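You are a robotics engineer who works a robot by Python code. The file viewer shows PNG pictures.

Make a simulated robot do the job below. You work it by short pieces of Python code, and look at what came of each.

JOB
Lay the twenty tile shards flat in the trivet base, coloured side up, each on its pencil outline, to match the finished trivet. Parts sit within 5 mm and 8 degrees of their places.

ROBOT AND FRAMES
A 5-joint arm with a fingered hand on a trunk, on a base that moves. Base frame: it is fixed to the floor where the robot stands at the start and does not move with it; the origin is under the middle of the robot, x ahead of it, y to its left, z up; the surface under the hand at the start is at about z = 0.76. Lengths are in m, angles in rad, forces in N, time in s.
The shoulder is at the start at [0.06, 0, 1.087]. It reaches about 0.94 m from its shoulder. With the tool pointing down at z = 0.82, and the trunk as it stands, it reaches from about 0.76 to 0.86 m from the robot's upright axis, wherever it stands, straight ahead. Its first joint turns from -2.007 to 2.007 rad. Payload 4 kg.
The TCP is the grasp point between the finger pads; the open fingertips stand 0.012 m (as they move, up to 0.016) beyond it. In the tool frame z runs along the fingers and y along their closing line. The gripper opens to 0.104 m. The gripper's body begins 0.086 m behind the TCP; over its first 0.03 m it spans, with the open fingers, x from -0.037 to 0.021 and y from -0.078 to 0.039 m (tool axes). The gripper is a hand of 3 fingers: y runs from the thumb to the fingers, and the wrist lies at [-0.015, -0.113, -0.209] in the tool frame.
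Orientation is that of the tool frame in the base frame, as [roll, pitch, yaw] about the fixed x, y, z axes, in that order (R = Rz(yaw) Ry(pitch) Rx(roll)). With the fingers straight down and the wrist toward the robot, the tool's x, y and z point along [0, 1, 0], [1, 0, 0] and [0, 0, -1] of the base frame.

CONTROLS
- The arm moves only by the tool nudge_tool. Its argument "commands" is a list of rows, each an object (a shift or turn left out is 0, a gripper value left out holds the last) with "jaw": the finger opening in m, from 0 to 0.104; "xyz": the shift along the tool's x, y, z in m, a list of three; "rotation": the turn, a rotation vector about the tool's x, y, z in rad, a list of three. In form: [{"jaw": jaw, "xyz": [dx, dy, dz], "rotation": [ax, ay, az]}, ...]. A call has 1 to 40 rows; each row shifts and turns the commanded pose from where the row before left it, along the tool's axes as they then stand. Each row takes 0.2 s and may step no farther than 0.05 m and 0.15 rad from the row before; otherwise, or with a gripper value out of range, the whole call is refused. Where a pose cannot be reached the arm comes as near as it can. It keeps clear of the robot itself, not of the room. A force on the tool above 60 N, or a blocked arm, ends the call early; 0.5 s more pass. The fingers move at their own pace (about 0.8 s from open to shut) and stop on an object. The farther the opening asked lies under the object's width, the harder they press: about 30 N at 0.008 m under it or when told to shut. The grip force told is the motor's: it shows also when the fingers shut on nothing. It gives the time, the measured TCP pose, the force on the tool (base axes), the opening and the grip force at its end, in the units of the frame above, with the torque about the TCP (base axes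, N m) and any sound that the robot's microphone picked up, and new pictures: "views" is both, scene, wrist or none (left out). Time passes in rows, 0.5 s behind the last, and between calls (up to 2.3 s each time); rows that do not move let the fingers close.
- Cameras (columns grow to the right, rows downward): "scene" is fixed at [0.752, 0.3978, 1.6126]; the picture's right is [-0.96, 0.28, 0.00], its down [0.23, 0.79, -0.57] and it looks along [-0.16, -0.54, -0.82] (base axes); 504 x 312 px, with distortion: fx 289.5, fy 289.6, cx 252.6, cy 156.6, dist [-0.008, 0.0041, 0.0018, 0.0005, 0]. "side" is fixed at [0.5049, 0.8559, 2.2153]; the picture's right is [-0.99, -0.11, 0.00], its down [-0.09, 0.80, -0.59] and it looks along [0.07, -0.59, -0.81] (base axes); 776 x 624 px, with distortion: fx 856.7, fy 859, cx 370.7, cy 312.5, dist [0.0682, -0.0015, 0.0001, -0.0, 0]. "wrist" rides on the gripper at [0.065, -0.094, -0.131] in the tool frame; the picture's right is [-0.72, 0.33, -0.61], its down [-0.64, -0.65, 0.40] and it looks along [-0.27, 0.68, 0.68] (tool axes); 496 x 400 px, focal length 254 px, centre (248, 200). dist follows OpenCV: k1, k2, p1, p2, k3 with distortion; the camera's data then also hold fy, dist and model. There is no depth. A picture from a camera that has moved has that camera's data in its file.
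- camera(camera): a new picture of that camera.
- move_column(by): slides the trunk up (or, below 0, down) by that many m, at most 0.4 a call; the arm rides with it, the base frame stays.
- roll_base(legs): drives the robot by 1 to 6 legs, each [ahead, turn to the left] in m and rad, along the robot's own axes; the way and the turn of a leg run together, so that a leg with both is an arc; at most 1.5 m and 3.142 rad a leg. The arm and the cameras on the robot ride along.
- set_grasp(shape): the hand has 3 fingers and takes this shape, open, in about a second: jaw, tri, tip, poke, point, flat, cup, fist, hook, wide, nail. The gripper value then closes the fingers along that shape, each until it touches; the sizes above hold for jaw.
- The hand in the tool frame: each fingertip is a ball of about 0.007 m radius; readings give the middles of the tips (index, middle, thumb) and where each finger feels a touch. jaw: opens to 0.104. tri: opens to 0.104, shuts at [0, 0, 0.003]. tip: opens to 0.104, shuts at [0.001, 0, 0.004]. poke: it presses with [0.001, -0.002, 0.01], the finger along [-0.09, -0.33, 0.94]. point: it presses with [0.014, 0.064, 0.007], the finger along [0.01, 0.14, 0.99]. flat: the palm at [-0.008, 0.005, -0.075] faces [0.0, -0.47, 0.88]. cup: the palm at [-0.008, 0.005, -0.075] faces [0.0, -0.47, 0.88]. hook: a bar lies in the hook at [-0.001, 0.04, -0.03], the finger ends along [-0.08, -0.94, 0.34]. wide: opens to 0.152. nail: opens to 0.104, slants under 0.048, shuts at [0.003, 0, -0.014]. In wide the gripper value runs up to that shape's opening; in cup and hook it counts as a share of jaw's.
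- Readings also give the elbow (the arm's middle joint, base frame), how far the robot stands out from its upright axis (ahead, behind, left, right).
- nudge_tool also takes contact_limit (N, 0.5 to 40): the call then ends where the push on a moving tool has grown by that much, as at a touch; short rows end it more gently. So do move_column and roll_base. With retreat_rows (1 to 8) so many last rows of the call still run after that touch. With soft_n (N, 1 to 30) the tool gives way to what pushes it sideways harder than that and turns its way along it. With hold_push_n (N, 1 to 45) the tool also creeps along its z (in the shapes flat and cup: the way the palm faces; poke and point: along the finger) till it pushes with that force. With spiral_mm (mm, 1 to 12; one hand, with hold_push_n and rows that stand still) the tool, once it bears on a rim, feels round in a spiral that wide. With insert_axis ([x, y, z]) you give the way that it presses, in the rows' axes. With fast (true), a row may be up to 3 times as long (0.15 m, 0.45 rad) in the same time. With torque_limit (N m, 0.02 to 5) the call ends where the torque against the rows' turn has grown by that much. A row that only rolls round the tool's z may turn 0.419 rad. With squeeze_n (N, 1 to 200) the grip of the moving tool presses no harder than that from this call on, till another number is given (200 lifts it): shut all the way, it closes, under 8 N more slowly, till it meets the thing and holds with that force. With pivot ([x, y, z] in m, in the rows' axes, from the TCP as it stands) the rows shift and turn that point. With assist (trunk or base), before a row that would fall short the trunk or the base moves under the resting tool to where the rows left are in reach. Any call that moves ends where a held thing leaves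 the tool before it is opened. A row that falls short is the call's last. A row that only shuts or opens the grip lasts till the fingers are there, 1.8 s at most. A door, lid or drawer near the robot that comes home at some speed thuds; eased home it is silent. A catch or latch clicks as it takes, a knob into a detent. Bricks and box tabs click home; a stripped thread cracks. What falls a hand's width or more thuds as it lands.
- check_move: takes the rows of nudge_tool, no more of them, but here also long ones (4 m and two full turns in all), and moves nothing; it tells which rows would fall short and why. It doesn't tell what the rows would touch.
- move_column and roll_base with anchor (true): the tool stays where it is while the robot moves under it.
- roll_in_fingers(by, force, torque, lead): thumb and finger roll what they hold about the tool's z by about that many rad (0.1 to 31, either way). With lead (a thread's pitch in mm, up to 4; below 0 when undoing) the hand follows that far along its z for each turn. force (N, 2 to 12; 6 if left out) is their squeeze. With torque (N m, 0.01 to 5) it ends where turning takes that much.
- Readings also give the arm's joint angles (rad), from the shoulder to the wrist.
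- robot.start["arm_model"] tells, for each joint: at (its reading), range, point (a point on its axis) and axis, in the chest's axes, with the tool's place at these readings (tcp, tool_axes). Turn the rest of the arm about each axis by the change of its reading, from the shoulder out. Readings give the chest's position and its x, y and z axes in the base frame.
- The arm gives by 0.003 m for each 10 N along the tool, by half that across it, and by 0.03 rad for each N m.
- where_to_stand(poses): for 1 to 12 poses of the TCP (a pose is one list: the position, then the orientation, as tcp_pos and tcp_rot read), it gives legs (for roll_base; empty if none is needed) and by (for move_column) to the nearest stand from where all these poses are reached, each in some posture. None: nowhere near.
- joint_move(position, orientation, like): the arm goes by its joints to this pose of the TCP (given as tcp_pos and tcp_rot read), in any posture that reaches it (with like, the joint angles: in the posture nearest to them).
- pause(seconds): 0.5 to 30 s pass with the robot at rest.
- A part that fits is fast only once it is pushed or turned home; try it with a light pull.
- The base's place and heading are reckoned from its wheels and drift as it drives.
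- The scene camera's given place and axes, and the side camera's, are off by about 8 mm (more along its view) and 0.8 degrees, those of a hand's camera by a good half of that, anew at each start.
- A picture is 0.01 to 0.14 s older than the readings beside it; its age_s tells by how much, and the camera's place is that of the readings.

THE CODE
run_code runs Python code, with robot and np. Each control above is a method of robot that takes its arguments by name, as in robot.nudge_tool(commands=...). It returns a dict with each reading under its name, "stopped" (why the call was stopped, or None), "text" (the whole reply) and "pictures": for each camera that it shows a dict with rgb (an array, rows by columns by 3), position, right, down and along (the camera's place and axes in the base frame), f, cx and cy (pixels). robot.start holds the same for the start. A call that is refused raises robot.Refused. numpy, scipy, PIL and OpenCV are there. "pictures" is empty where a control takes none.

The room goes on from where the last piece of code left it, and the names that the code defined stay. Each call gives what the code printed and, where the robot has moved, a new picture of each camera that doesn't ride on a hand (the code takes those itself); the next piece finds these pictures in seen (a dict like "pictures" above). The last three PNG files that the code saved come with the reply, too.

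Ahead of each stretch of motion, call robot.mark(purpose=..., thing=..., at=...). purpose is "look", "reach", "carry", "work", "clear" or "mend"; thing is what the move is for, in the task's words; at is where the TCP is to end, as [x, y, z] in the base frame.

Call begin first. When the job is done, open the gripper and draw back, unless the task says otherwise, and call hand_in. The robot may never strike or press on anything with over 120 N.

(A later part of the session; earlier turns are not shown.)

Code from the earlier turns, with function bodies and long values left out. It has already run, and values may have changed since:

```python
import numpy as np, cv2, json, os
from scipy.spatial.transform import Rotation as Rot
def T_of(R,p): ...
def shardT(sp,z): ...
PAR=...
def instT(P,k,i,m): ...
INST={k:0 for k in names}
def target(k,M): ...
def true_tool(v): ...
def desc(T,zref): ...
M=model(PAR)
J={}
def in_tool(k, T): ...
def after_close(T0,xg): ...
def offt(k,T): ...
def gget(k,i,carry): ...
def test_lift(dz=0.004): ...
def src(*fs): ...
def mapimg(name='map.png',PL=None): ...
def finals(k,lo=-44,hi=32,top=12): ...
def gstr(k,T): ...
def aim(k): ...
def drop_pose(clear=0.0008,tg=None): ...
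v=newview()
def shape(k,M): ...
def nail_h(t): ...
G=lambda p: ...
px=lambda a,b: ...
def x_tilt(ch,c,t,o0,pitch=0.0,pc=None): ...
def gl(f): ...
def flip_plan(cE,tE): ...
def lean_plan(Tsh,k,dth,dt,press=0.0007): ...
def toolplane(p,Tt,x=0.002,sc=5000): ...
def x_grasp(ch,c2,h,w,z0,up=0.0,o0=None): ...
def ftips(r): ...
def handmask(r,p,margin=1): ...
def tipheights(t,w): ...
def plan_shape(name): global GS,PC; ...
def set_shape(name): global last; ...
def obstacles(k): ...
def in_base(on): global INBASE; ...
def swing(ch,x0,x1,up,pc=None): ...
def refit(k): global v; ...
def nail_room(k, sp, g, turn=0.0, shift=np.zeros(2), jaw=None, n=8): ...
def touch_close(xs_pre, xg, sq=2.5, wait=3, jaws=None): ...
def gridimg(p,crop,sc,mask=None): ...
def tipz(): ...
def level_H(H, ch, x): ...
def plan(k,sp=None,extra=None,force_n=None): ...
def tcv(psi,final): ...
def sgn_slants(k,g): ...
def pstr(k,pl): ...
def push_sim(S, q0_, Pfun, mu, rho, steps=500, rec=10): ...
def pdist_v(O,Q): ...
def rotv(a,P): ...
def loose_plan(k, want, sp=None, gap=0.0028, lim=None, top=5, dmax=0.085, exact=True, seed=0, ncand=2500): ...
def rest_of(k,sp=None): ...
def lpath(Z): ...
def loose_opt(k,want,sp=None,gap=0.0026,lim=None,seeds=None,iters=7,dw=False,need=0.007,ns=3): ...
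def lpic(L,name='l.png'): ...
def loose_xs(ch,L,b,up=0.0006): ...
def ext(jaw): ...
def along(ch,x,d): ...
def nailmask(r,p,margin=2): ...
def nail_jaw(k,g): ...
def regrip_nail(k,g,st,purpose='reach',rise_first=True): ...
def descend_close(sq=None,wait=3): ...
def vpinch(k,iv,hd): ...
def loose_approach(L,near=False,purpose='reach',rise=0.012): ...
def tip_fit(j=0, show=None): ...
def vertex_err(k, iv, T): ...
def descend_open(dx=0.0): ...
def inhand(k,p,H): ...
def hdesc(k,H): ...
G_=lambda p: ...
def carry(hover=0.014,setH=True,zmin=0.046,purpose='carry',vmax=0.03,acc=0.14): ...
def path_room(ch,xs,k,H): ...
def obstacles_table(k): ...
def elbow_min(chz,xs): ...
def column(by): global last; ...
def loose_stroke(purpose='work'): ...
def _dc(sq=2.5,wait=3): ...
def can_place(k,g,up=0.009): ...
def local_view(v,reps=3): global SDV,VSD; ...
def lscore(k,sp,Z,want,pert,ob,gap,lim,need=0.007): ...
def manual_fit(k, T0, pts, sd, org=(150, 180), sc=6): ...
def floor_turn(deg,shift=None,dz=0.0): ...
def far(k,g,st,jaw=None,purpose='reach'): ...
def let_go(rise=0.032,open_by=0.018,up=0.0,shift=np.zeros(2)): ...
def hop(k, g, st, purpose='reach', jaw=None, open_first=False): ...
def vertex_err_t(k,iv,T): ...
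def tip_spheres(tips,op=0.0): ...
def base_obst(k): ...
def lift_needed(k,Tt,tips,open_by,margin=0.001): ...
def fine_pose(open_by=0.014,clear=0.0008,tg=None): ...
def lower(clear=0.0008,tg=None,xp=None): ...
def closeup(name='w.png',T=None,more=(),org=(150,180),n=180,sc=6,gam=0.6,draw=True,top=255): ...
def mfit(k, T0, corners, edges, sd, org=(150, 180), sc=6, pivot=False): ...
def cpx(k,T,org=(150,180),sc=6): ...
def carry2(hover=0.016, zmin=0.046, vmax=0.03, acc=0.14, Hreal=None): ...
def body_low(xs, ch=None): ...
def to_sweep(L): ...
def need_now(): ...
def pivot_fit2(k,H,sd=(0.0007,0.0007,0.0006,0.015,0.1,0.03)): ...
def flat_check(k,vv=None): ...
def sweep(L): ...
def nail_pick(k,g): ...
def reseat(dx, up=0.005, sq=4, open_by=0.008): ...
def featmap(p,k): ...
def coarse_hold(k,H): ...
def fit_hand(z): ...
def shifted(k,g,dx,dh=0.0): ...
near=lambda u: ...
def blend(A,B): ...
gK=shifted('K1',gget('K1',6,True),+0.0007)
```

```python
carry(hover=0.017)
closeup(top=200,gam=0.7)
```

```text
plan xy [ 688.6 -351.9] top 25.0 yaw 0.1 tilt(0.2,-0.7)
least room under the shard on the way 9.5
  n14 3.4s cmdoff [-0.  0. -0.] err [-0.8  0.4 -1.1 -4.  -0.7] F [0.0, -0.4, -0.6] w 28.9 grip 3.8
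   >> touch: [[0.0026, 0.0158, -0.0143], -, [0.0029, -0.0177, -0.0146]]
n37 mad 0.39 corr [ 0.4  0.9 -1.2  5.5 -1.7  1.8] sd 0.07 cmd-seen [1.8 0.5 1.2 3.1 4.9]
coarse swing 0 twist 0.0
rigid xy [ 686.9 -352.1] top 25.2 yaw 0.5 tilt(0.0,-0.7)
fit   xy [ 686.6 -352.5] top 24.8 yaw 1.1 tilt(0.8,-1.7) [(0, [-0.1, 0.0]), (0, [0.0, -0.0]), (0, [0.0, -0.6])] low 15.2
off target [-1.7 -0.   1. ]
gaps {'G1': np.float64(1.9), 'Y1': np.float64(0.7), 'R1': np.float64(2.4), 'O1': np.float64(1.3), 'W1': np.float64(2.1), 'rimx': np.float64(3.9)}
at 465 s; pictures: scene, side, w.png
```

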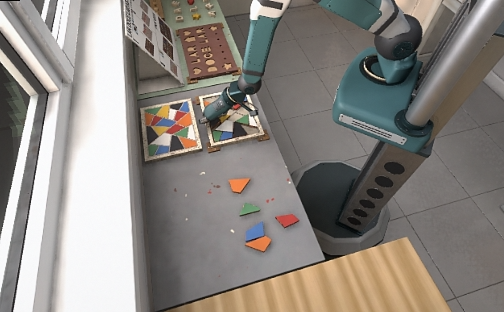

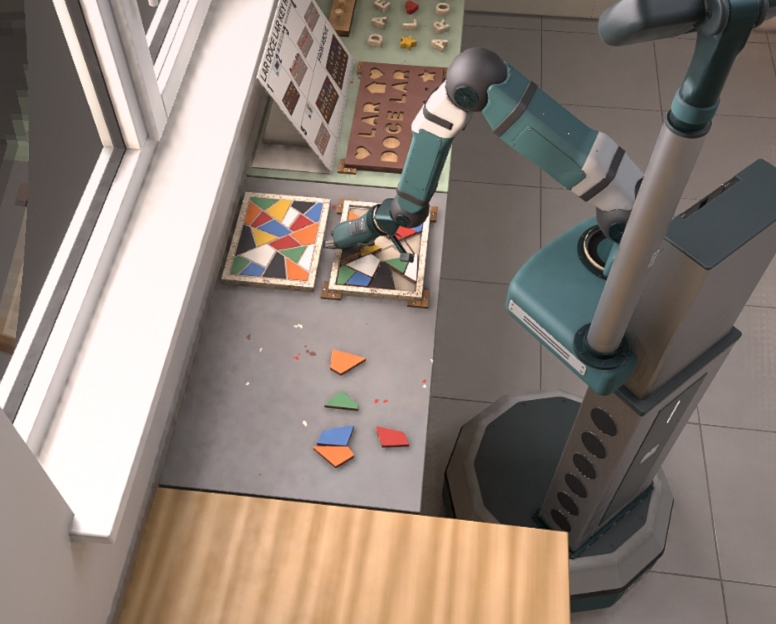

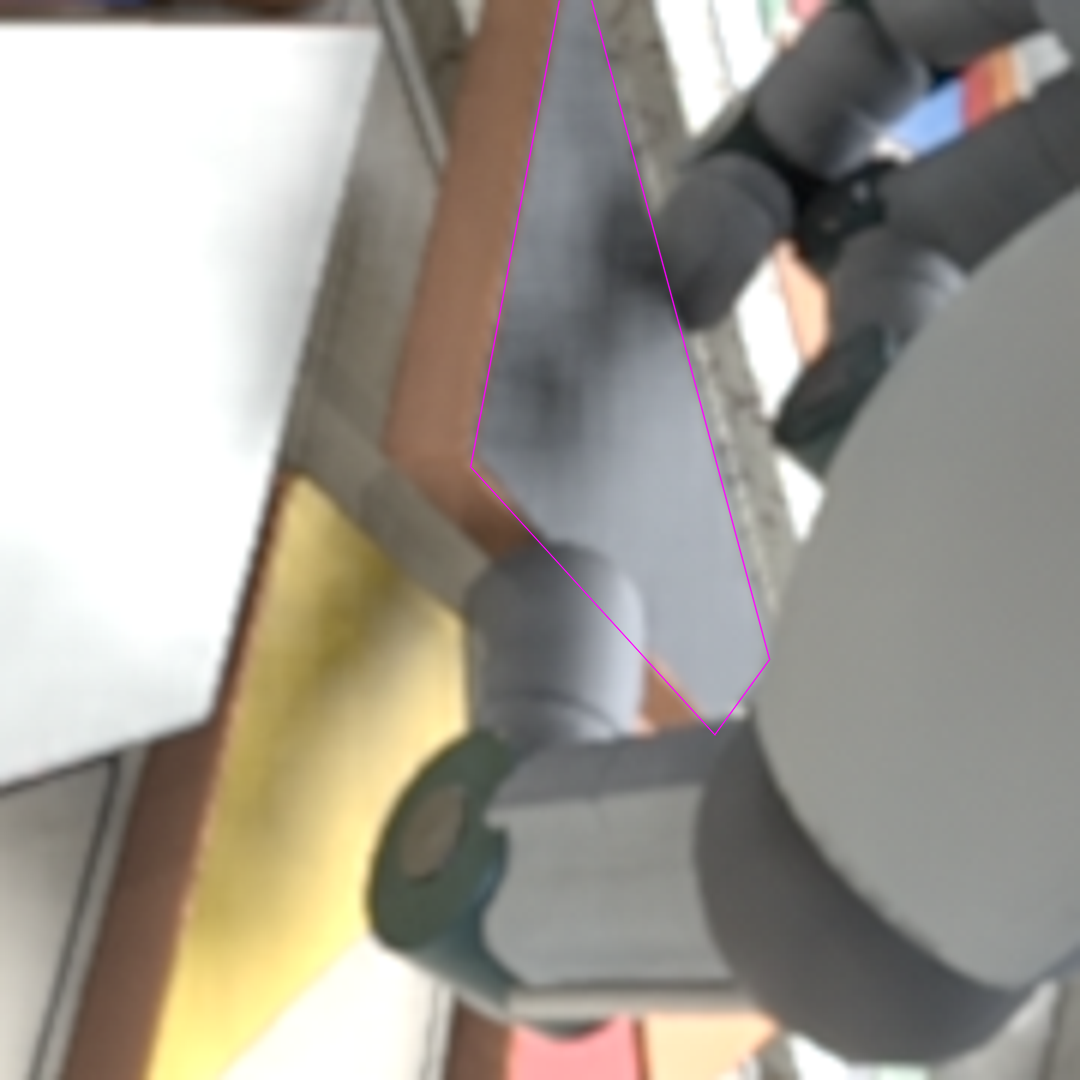

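```python
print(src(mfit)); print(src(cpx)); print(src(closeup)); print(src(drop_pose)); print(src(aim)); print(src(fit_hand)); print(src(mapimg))
print(cpx('K1',J['T']))
print(aim('K1'),target('K1',M))
```

```text
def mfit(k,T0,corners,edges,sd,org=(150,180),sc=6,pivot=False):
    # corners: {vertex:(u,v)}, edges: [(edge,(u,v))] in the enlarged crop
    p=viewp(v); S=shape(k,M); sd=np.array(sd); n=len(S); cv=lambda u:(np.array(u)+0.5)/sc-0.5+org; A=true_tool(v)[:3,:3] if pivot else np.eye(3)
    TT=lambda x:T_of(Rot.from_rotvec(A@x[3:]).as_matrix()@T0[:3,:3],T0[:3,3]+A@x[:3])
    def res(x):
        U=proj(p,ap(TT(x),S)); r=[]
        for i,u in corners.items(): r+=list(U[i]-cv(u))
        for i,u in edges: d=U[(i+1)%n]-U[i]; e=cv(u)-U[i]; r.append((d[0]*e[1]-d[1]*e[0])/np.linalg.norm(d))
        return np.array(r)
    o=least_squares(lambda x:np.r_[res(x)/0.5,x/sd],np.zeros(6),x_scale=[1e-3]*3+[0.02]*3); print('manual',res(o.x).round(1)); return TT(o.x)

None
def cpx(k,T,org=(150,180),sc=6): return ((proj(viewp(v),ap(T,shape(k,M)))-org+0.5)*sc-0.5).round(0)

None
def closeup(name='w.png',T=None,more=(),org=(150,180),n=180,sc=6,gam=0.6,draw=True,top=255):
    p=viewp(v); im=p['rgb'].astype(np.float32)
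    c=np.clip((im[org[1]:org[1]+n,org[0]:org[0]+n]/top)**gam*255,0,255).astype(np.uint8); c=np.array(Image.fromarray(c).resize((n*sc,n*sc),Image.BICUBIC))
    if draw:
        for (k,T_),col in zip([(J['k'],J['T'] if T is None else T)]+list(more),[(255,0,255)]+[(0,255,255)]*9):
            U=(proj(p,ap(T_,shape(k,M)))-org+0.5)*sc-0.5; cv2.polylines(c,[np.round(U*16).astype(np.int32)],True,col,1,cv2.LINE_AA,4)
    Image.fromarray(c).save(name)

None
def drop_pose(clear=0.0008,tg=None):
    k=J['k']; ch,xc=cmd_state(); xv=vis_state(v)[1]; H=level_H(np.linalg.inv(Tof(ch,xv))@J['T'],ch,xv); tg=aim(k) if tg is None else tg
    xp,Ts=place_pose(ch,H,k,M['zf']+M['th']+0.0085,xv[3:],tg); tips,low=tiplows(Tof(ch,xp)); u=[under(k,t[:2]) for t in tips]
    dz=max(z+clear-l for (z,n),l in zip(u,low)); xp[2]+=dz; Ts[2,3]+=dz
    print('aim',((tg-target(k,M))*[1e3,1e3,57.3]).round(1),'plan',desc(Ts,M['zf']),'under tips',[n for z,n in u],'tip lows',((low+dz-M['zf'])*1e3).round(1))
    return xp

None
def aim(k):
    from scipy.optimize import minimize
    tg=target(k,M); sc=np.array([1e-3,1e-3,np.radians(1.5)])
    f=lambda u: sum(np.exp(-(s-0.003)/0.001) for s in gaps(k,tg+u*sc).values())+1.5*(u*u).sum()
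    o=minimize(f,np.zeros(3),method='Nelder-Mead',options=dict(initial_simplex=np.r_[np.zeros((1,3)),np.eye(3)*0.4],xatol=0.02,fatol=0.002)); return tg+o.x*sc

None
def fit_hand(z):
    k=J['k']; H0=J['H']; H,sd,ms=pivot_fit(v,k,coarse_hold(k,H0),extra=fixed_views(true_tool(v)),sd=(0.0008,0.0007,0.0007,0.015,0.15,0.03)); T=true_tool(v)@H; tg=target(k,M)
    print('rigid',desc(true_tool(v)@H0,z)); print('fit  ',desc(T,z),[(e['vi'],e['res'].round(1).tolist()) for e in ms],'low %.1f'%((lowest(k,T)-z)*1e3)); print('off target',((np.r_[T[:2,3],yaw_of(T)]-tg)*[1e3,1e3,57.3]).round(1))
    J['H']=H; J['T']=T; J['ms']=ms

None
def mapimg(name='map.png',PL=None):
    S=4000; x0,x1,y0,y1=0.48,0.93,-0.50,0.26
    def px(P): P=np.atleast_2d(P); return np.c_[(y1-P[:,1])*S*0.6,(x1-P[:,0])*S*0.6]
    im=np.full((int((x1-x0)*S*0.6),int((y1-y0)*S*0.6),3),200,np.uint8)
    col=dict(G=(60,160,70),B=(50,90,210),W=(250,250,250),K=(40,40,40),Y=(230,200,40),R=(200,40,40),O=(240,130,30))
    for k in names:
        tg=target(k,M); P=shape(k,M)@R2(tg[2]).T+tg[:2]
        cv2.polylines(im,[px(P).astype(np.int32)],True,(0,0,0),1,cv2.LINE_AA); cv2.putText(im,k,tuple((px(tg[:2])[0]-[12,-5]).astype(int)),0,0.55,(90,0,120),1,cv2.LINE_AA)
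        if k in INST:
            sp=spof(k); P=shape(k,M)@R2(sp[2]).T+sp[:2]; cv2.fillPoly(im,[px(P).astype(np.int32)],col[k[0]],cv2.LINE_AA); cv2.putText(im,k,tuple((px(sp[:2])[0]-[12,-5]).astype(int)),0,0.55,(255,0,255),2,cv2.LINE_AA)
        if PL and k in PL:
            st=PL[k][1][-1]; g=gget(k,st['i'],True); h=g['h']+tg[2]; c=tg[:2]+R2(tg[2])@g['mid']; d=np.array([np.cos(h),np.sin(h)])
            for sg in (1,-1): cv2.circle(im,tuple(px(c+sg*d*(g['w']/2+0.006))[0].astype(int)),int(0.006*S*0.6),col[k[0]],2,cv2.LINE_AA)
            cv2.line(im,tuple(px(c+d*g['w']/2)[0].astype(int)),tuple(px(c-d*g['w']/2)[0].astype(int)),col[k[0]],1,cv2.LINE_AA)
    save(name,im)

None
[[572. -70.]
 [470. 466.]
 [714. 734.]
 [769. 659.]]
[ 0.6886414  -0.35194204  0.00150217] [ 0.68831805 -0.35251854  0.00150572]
at 465 s; pictures: none, as the robot has not moved
```

```python
closeup(name='w.png',org=(190,150),n=135,sc=8,top=200,gam=0.8,draw=False)
closeup(name='w2.png',org=(190,220),n=108,sc=10,top=200,gam=0.8,draw=False)
print(cpx('K1',J['T'],org=(190,150),sc=8),cpx('K1',J['T'],org=(190,220),sc=10))
```

```text
[[ 443.  147.]
 [ 307.  862.]
 [ 633. 1219.]
 [ 706. 1119.]] [[ 554. -516.]
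 [ 384.  378.]
 [ 791.  824.]
 [ 882.  699.]]
at 465 s; pictures: w.png, w2.png
```

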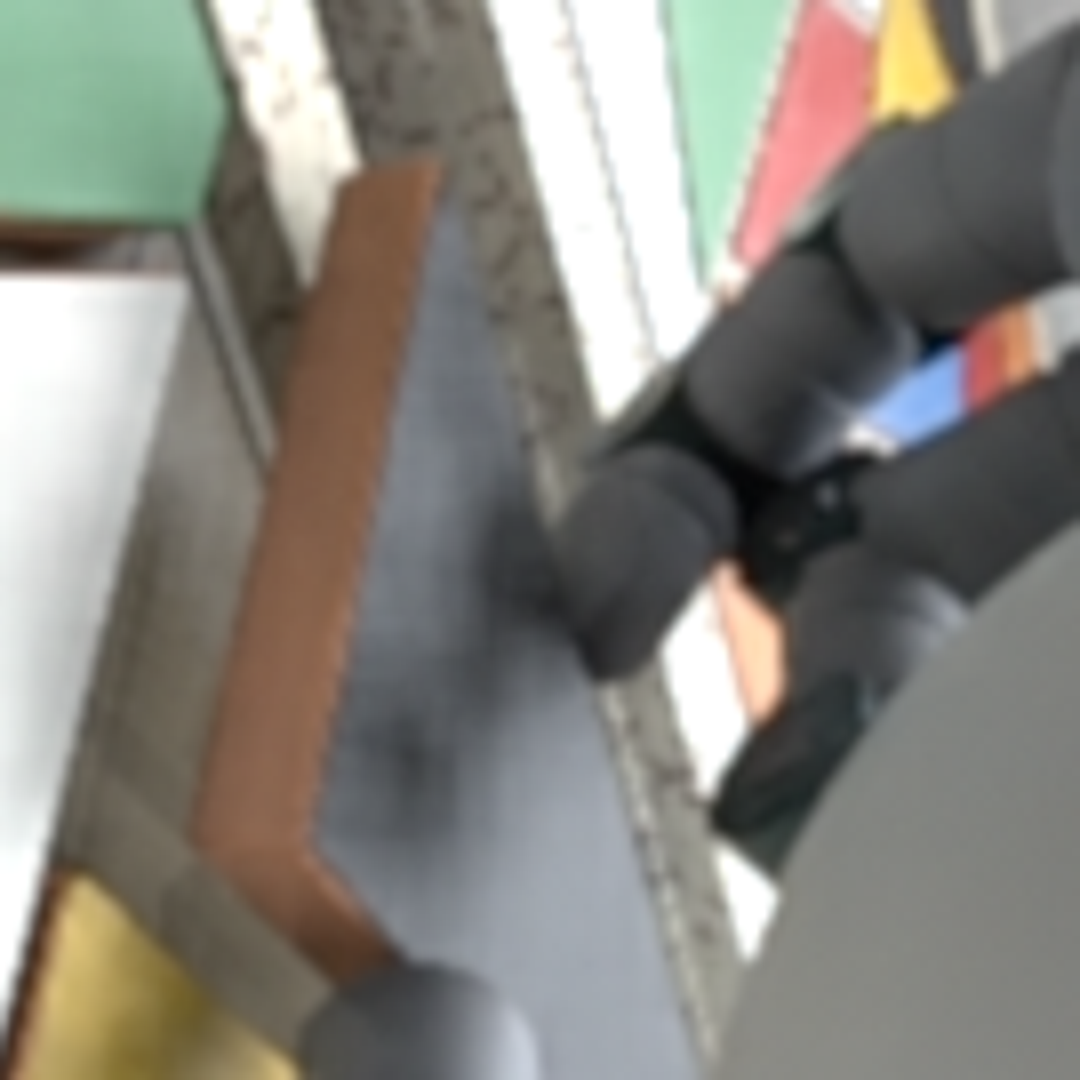

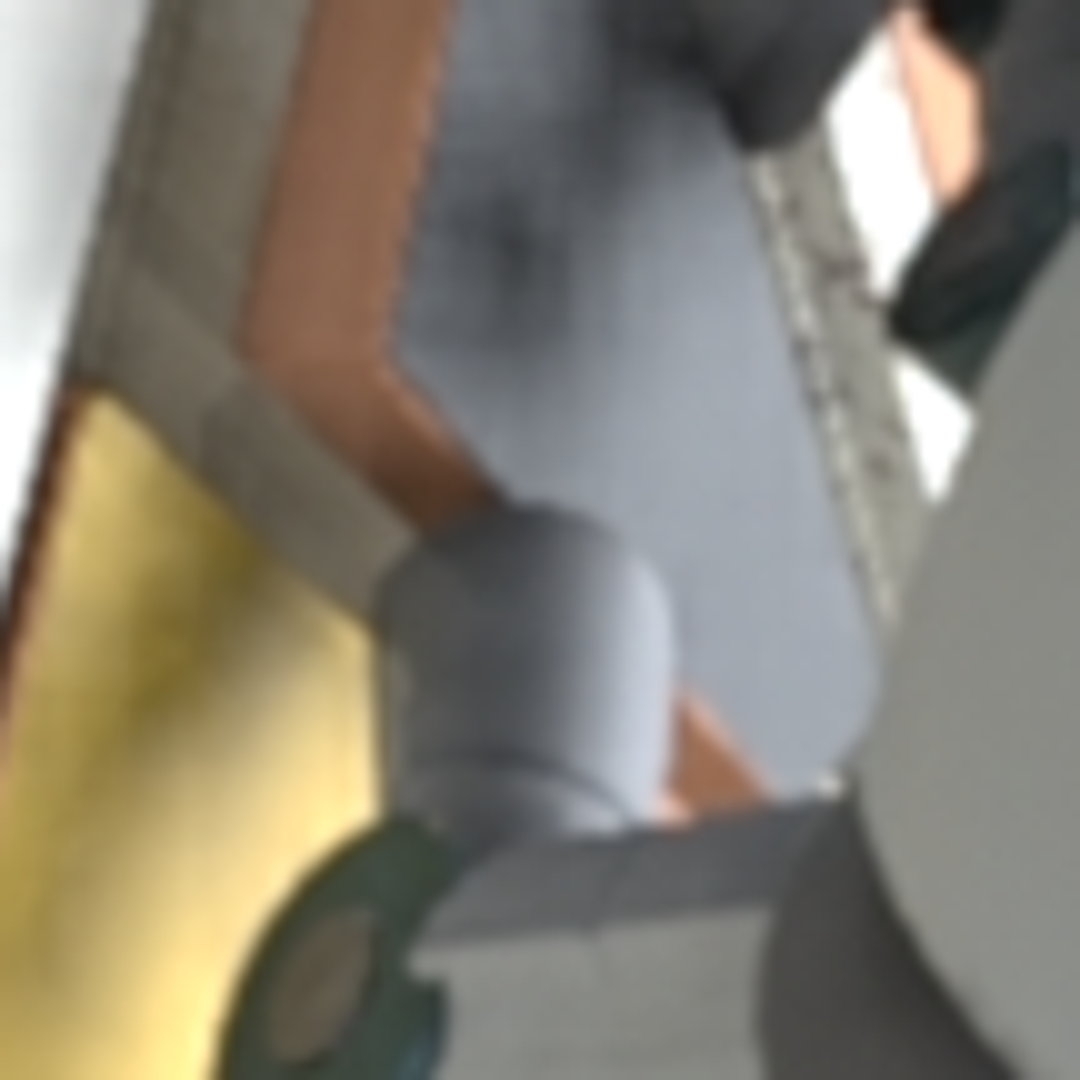

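```python
Tm=mfit('K1',J['T'],{0:(554,-497),1:(386,360)},[(1,(730,742)),(1,(480,470)),(2,(845,757)),(3,(812,420)),(3,(752,200)),(3,(866,630))],[0.001,0.0008,0.0006,0.02,0.06,0.03],org=(190,220),sc=10,pivot=True)
print(desc(Tm,M['zf']),offt('K1',Tm) if True else '', gstr('K1',Tm), in_tool('K1',Tm))
print(desc(J['T'],M['zf']))
```

```text
manual [ 0.  -1.2  0.1  0.5 -0.5  0.  -0.4  0.1  0.2 -0.3]
xy [ 687.8 -353.4] top 24.3 yaw 0.3 tilt(0.8,-0.9) [-0.5 -0.9  0.2] {'G1': np.float64(3.9), 'Y1': np.float64(1.9), 'R1': np.float64(1.9), 'O1': np.float64(0.7), 'W1': np.float64(4.0), 'rimx': np.float64(3.3)} slant [-14.  10.] off 1.6 w 33.6
xy [ 686.6 -352.5] top 24.8 yaw 1.1 tilt(0.8,-1.7)
at 465 s; pictures: none, as the robot has not moved
```

```python
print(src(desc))
Tr=shardT(np.array([0.6869,-0.3521,np.radians(0.5)]),M['zf']+0.0252)
for a,b in [(0,-0.7),(0.7,0),(-0.7,0),(0,0.7)]:
    T_=T_of(Rot.from_rotvec(np.radians([a,b,0])).as_matrix()@Tr[:3,:3],Tr[:3,3]); print(a,b,desc(T_,M['zf']))
```

```text
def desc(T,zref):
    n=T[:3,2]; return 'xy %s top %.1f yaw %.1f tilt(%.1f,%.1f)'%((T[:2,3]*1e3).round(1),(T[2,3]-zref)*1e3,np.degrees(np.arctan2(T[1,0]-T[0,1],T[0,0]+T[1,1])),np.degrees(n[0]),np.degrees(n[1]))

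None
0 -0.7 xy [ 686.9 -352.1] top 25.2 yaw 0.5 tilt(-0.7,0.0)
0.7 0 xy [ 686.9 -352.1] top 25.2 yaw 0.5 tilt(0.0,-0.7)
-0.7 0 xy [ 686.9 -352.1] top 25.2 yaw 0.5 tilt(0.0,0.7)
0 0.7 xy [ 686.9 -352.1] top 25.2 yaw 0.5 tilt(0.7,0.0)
at 465 s; pictures: none, as the robot has not moved
```

```python
Tr=T_of(Rot.from_rotvec(np.radians([0.7,0,0])).as_matrix()@Tr[:3,:3],Tr[:3,3])
print(cpx('K1',Tr,org=(190,220),sc=10))
for sd in ([0.0003,0.0003,0.0003,0.01,0.03,0.01],[0.0005,0.0005,0.0004,0.015,0.06,0.02]):
    Tm=mfit('K1',Tr,{0:(554,-497),1:(386,360)},[(1,(730,742)),(1,(480,470)),(2,(845,757)),(3,(812,420)),(3,(752,200)),(3,(866,630))],sd,org=(190,220),sc=10,pivot=True)
    print(desc(Tm,M['zf']),offt('K1',Tm), gstr('K1',Tm), in_tool('K1',Tm))
print(shape('K1',M)*1e3)
mapimg()
```

```text
[[ 554. -526.]
 [ 379.  359.]
 [ 804.  823.]
 [ 899.  700.]]
manual [ 0.1 -2.  -0.   0.6 -0.6 -0.1 -0.5 -0.   0.  -0.4]
xy [ 687.  -352.6] top 24.9 yaw 0.4 tilt(0.7,-1.1) [-1.3 -0.1  0.3] {'G1': np.float64(2.7), 'Y1': np.float64(1.4), 'R1': np.float64(2.3), 'O1': np.float64(1.2), 'W1': np.float64(2.8), 'rimx': np.float64(4.1)} slant [-13.  10.] off 0.6 w 33.2
manual [ 0.1 -1.7  0.1  0.6 -0.6 -0.  -0.5  0.   0.1 -0.3]
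xy [ 687.2 -352.9] top 24.7 yaw 0.3 tilt(0.9,-1.0) [-1.1 -0.3  0.2] {'G1': np.float64(3.0), 'Y1': np.float64(1.5), 'R1': np.float64(2.2), 'O1': np.float64(1.0), 'W1': np.float64(3.2), 'rimx': np.float64(3.9)} slant [-14.  10.] off 0.9 w 33.3
[[ 14.48015316  46.22973346]
 [-26.53425595  16.0460353 ]
 [ -2.26139281 -40.53815114]
 [ 14.48015316 -46.49299611]]
at 465 s; pictures: map.png
```

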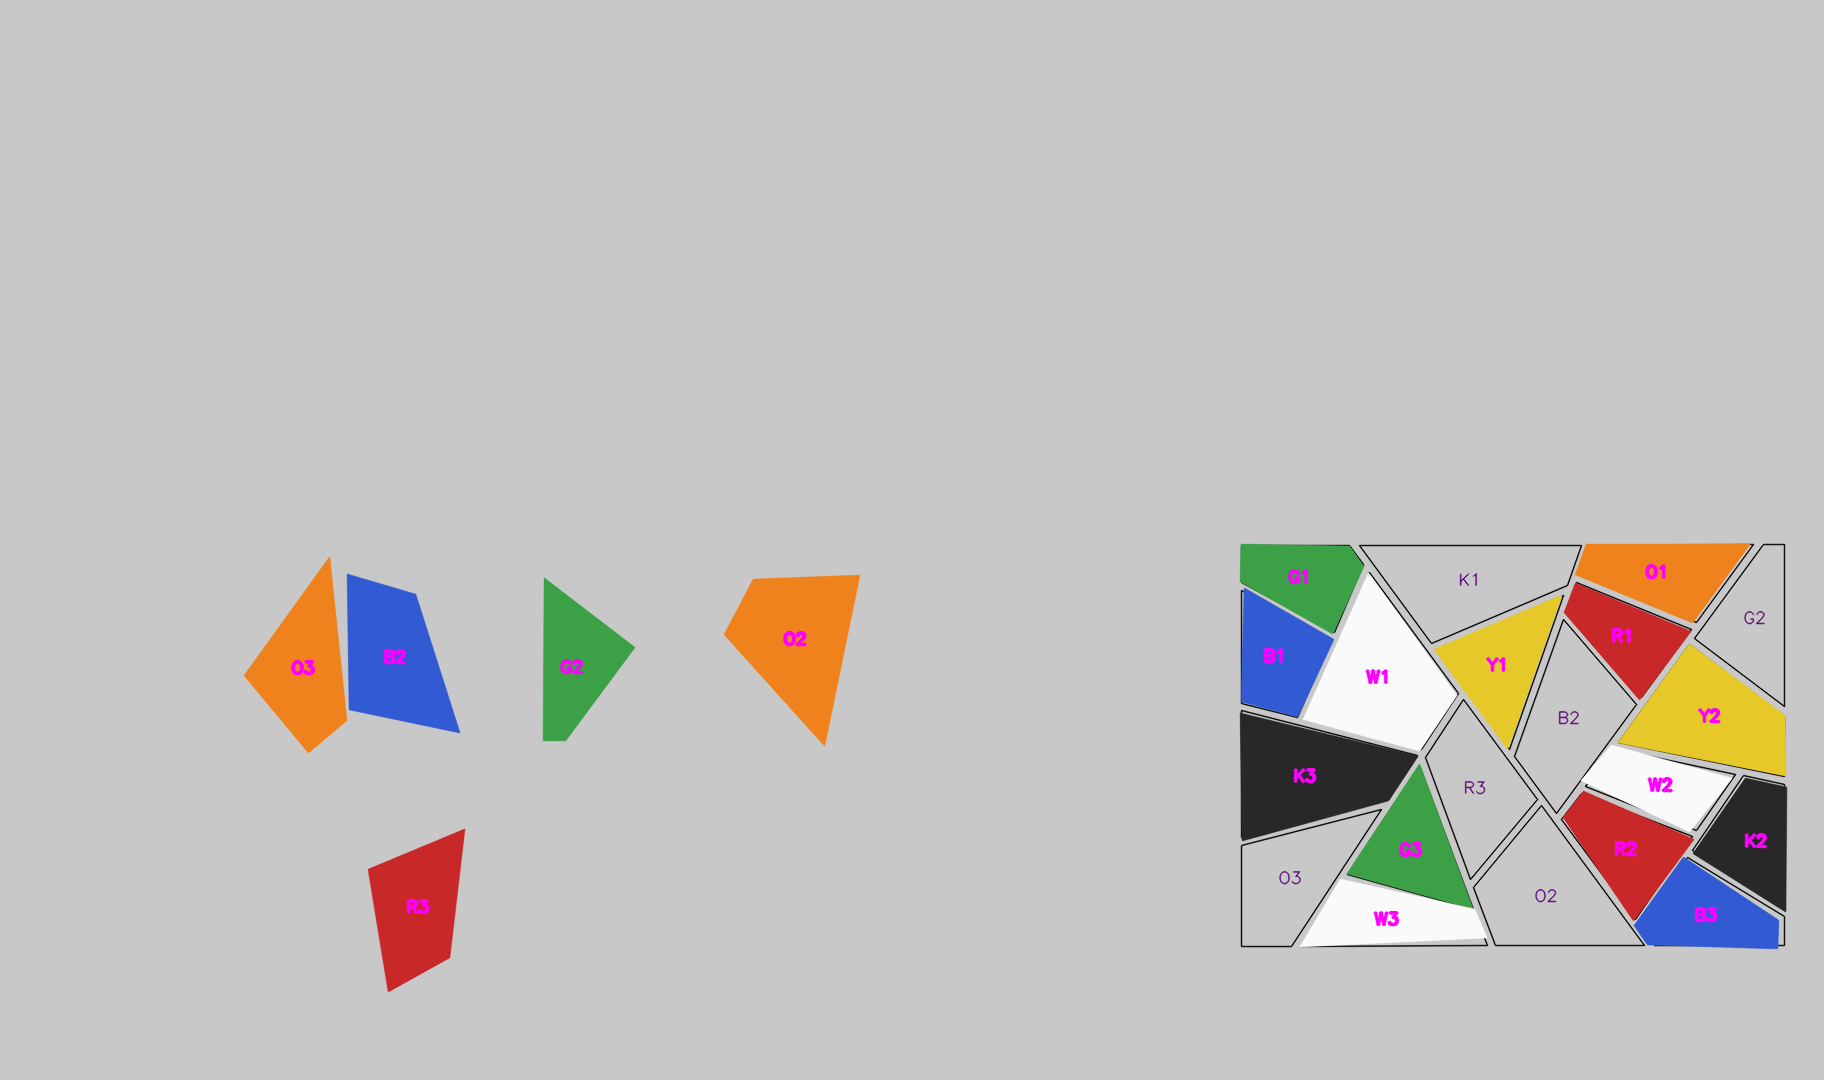

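```python
Tm=mfit('K1',Tr,{0:(554,-497),1:(386,360)},[(1,(730,742)),(1,(480,470)),(2,(845,757)),(3,(812,420)),(3,(752,200)),(3,(866,630))],[0.0003,0.0003,0.0003,0.01,0.03,0.01],org=(190,220),sc=10,pivot=True)
J['T']=Tm; J['H']=np.linalg.inv(true_tool(v))@Tm; HK1=J['H'].copy()
lower(clear=0.0011,tg=aim('K1')+[0.0001,-0.0001,0])
Tq=true_tool(v)@HK1; print('rigid',desc(Tq,M['zf']),offt('K1',Tq),gstr('K1',Tq))
closeup(top=200,gam=0.7,T=Tq,more=[('Y1',instT(PAR,'Y1',INST['Y1'],M)),('W1',instT(PAR,'W1',INST['W1'],M))])
```

```text
manual [ 0.1 -2.  -0.   0.6 -0.6 -0.1 -0.5 -0.   0.  -0.4]
aim [ 0.4  0.5 -0. ] plan xy [ 688.7 -352. ] top 18.4 yaw 0.1 tilt(0.0,-0.2) under tips [['rim'], ['Y1']] tip lows [9.6 9.1]
move [ 1.2  0.5 -6.6 -7.7  9.4]
  n2 0.7s cmdoff [ 0. -0.  0.] err [ 0.  -0.7  0.2 -3.5  3.7] F [-0.4, -0.5, 0.4] w 29.2 grip 4.2
   >> touch: [[0.0026, 0.0166, -0.0142], -, [0.0031, -0.0184, -0.0149]]
n30 mad 0.34 corr [-0.2  1.8 -0.3  2.7  1.3  2.5] sd 0.07 cmd-seen [1.7 0.3 1.7 3.2 0.5]
coarse swing 0 twist -1.5
rigid xy [ 688.4 -352.2] top 17.8 yaw -0.1 tilt(0.1,-1.4)
fit   xy [ 688.2 -352. ] top 18.0 yaw -0.9 tilt(-0.3,-0.9) [(0, [0.1, -0.0]), (0, [-0.0, 0.2]), (0, [-0.0, 0.1])] low 9.4
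off target [-0.1  0.5 -0.9]
tip lows [9.1 8.5] gaps {'G1': np.float64(3.7), 'Y1': np.float64(2.3), 'R1': np.float64(3.1), 'O1': np.float64(1.6), 'W1': np.float64(3.3), 'rimx': np.float64(2.3)}
rigid xy [ 688.4 -352.2] top 17.8 yaw -0.1 tilt(0.1,-1.4) [ 0.1  0.3 -0.2] {'G1': np.float64(3.5), 'Y1': np.float64(2.9), 'R1': np.float64(3.1), 'O1': np.float64(1.9), 'W1': np.float64(3.6), 'rimx': np.float64(2.7)}
at 465 s; pictures: scene, side, w.png
```

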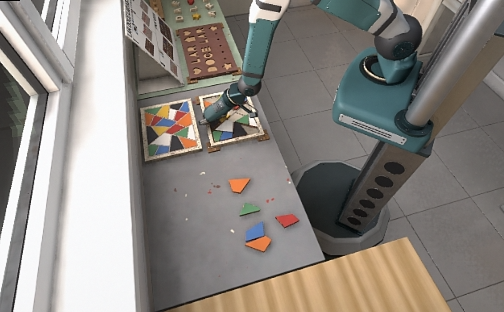

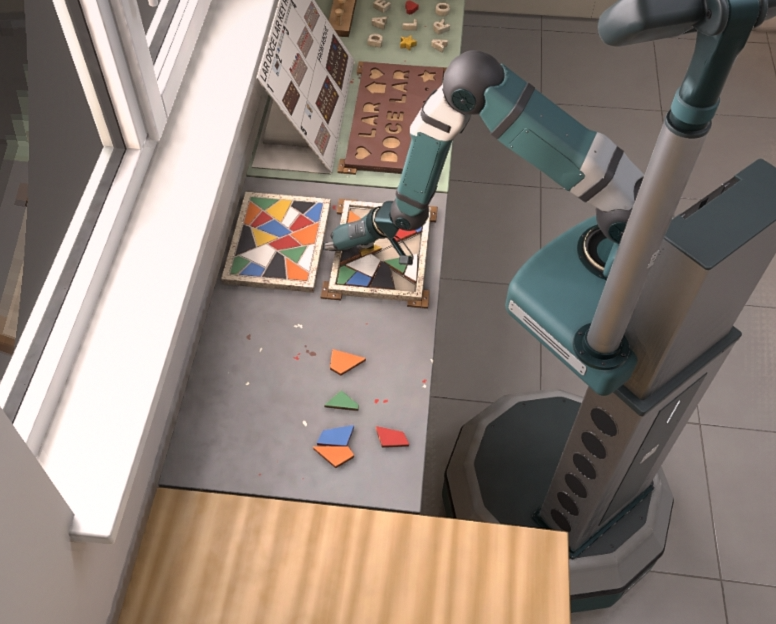

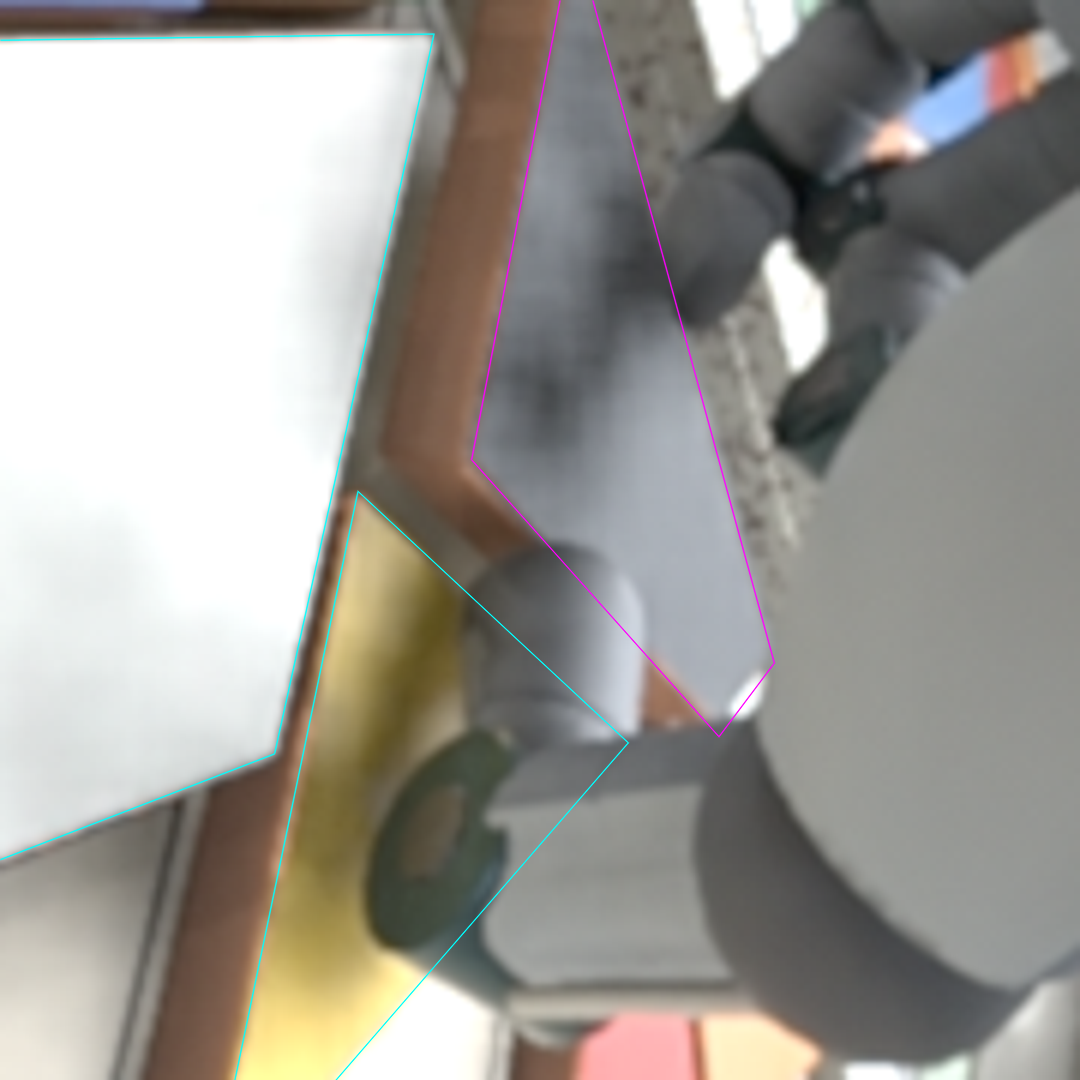

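```python
print([ (j,round(ext(j/1e3)*1e3,2)) for j in (26,29,32,35,38,41,44,47,50)]); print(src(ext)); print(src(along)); print(true_tool(v)[:3,:3].round(2))
```

```text
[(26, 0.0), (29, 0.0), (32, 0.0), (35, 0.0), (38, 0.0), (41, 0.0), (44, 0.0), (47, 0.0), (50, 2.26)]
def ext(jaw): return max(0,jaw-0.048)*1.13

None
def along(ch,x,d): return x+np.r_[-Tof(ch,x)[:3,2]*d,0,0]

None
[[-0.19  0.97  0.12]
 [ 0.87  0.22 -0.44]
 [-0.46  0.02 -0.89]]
at 465 s; pictures: none, as the robot has not moved
```

```python
J['T']=Tq
let_go(rise=0.034,open_by=0.0095,up=0.0)
closeup(top=220,gam=0.7)
flat_check('K1')
```

```text
n6 2.2s cmdoff [ 0. -0.  0.] err [-0.5 -0.8 -0.8 -3.   3.4] F [0.0, -1.0, -0.4] w 38.0 grip 0.2
n46 mad 0.48 corr [ 0.2  1.4 -0.5  4.3 -0.8 -1.6] sd 0.09
PLACED K1 off [0.2 1.2 0.5] [array([ 0.2, -0. ]), array([0.2, 0.3]), array([-0.6, -0.8]), array([1.6, 2.7])]
gaps {'G1': np.float64(2.3), 'Y1': np.float64(3.2), 'R1': np.float64(4.1), 'O1': np.float64(3.0), 'W1': np.float64(2.6), 'rimx': np.float64(2.3)}
K1 xy [ 690.1 -349.1] top 9.0 yaw -2.0 tilt(2.1,1.4) sd [0.4 0.3 0.3 0.4 0.7 0.6] 5
at 468 s; pictures: scene, side, p.png, w.png
```

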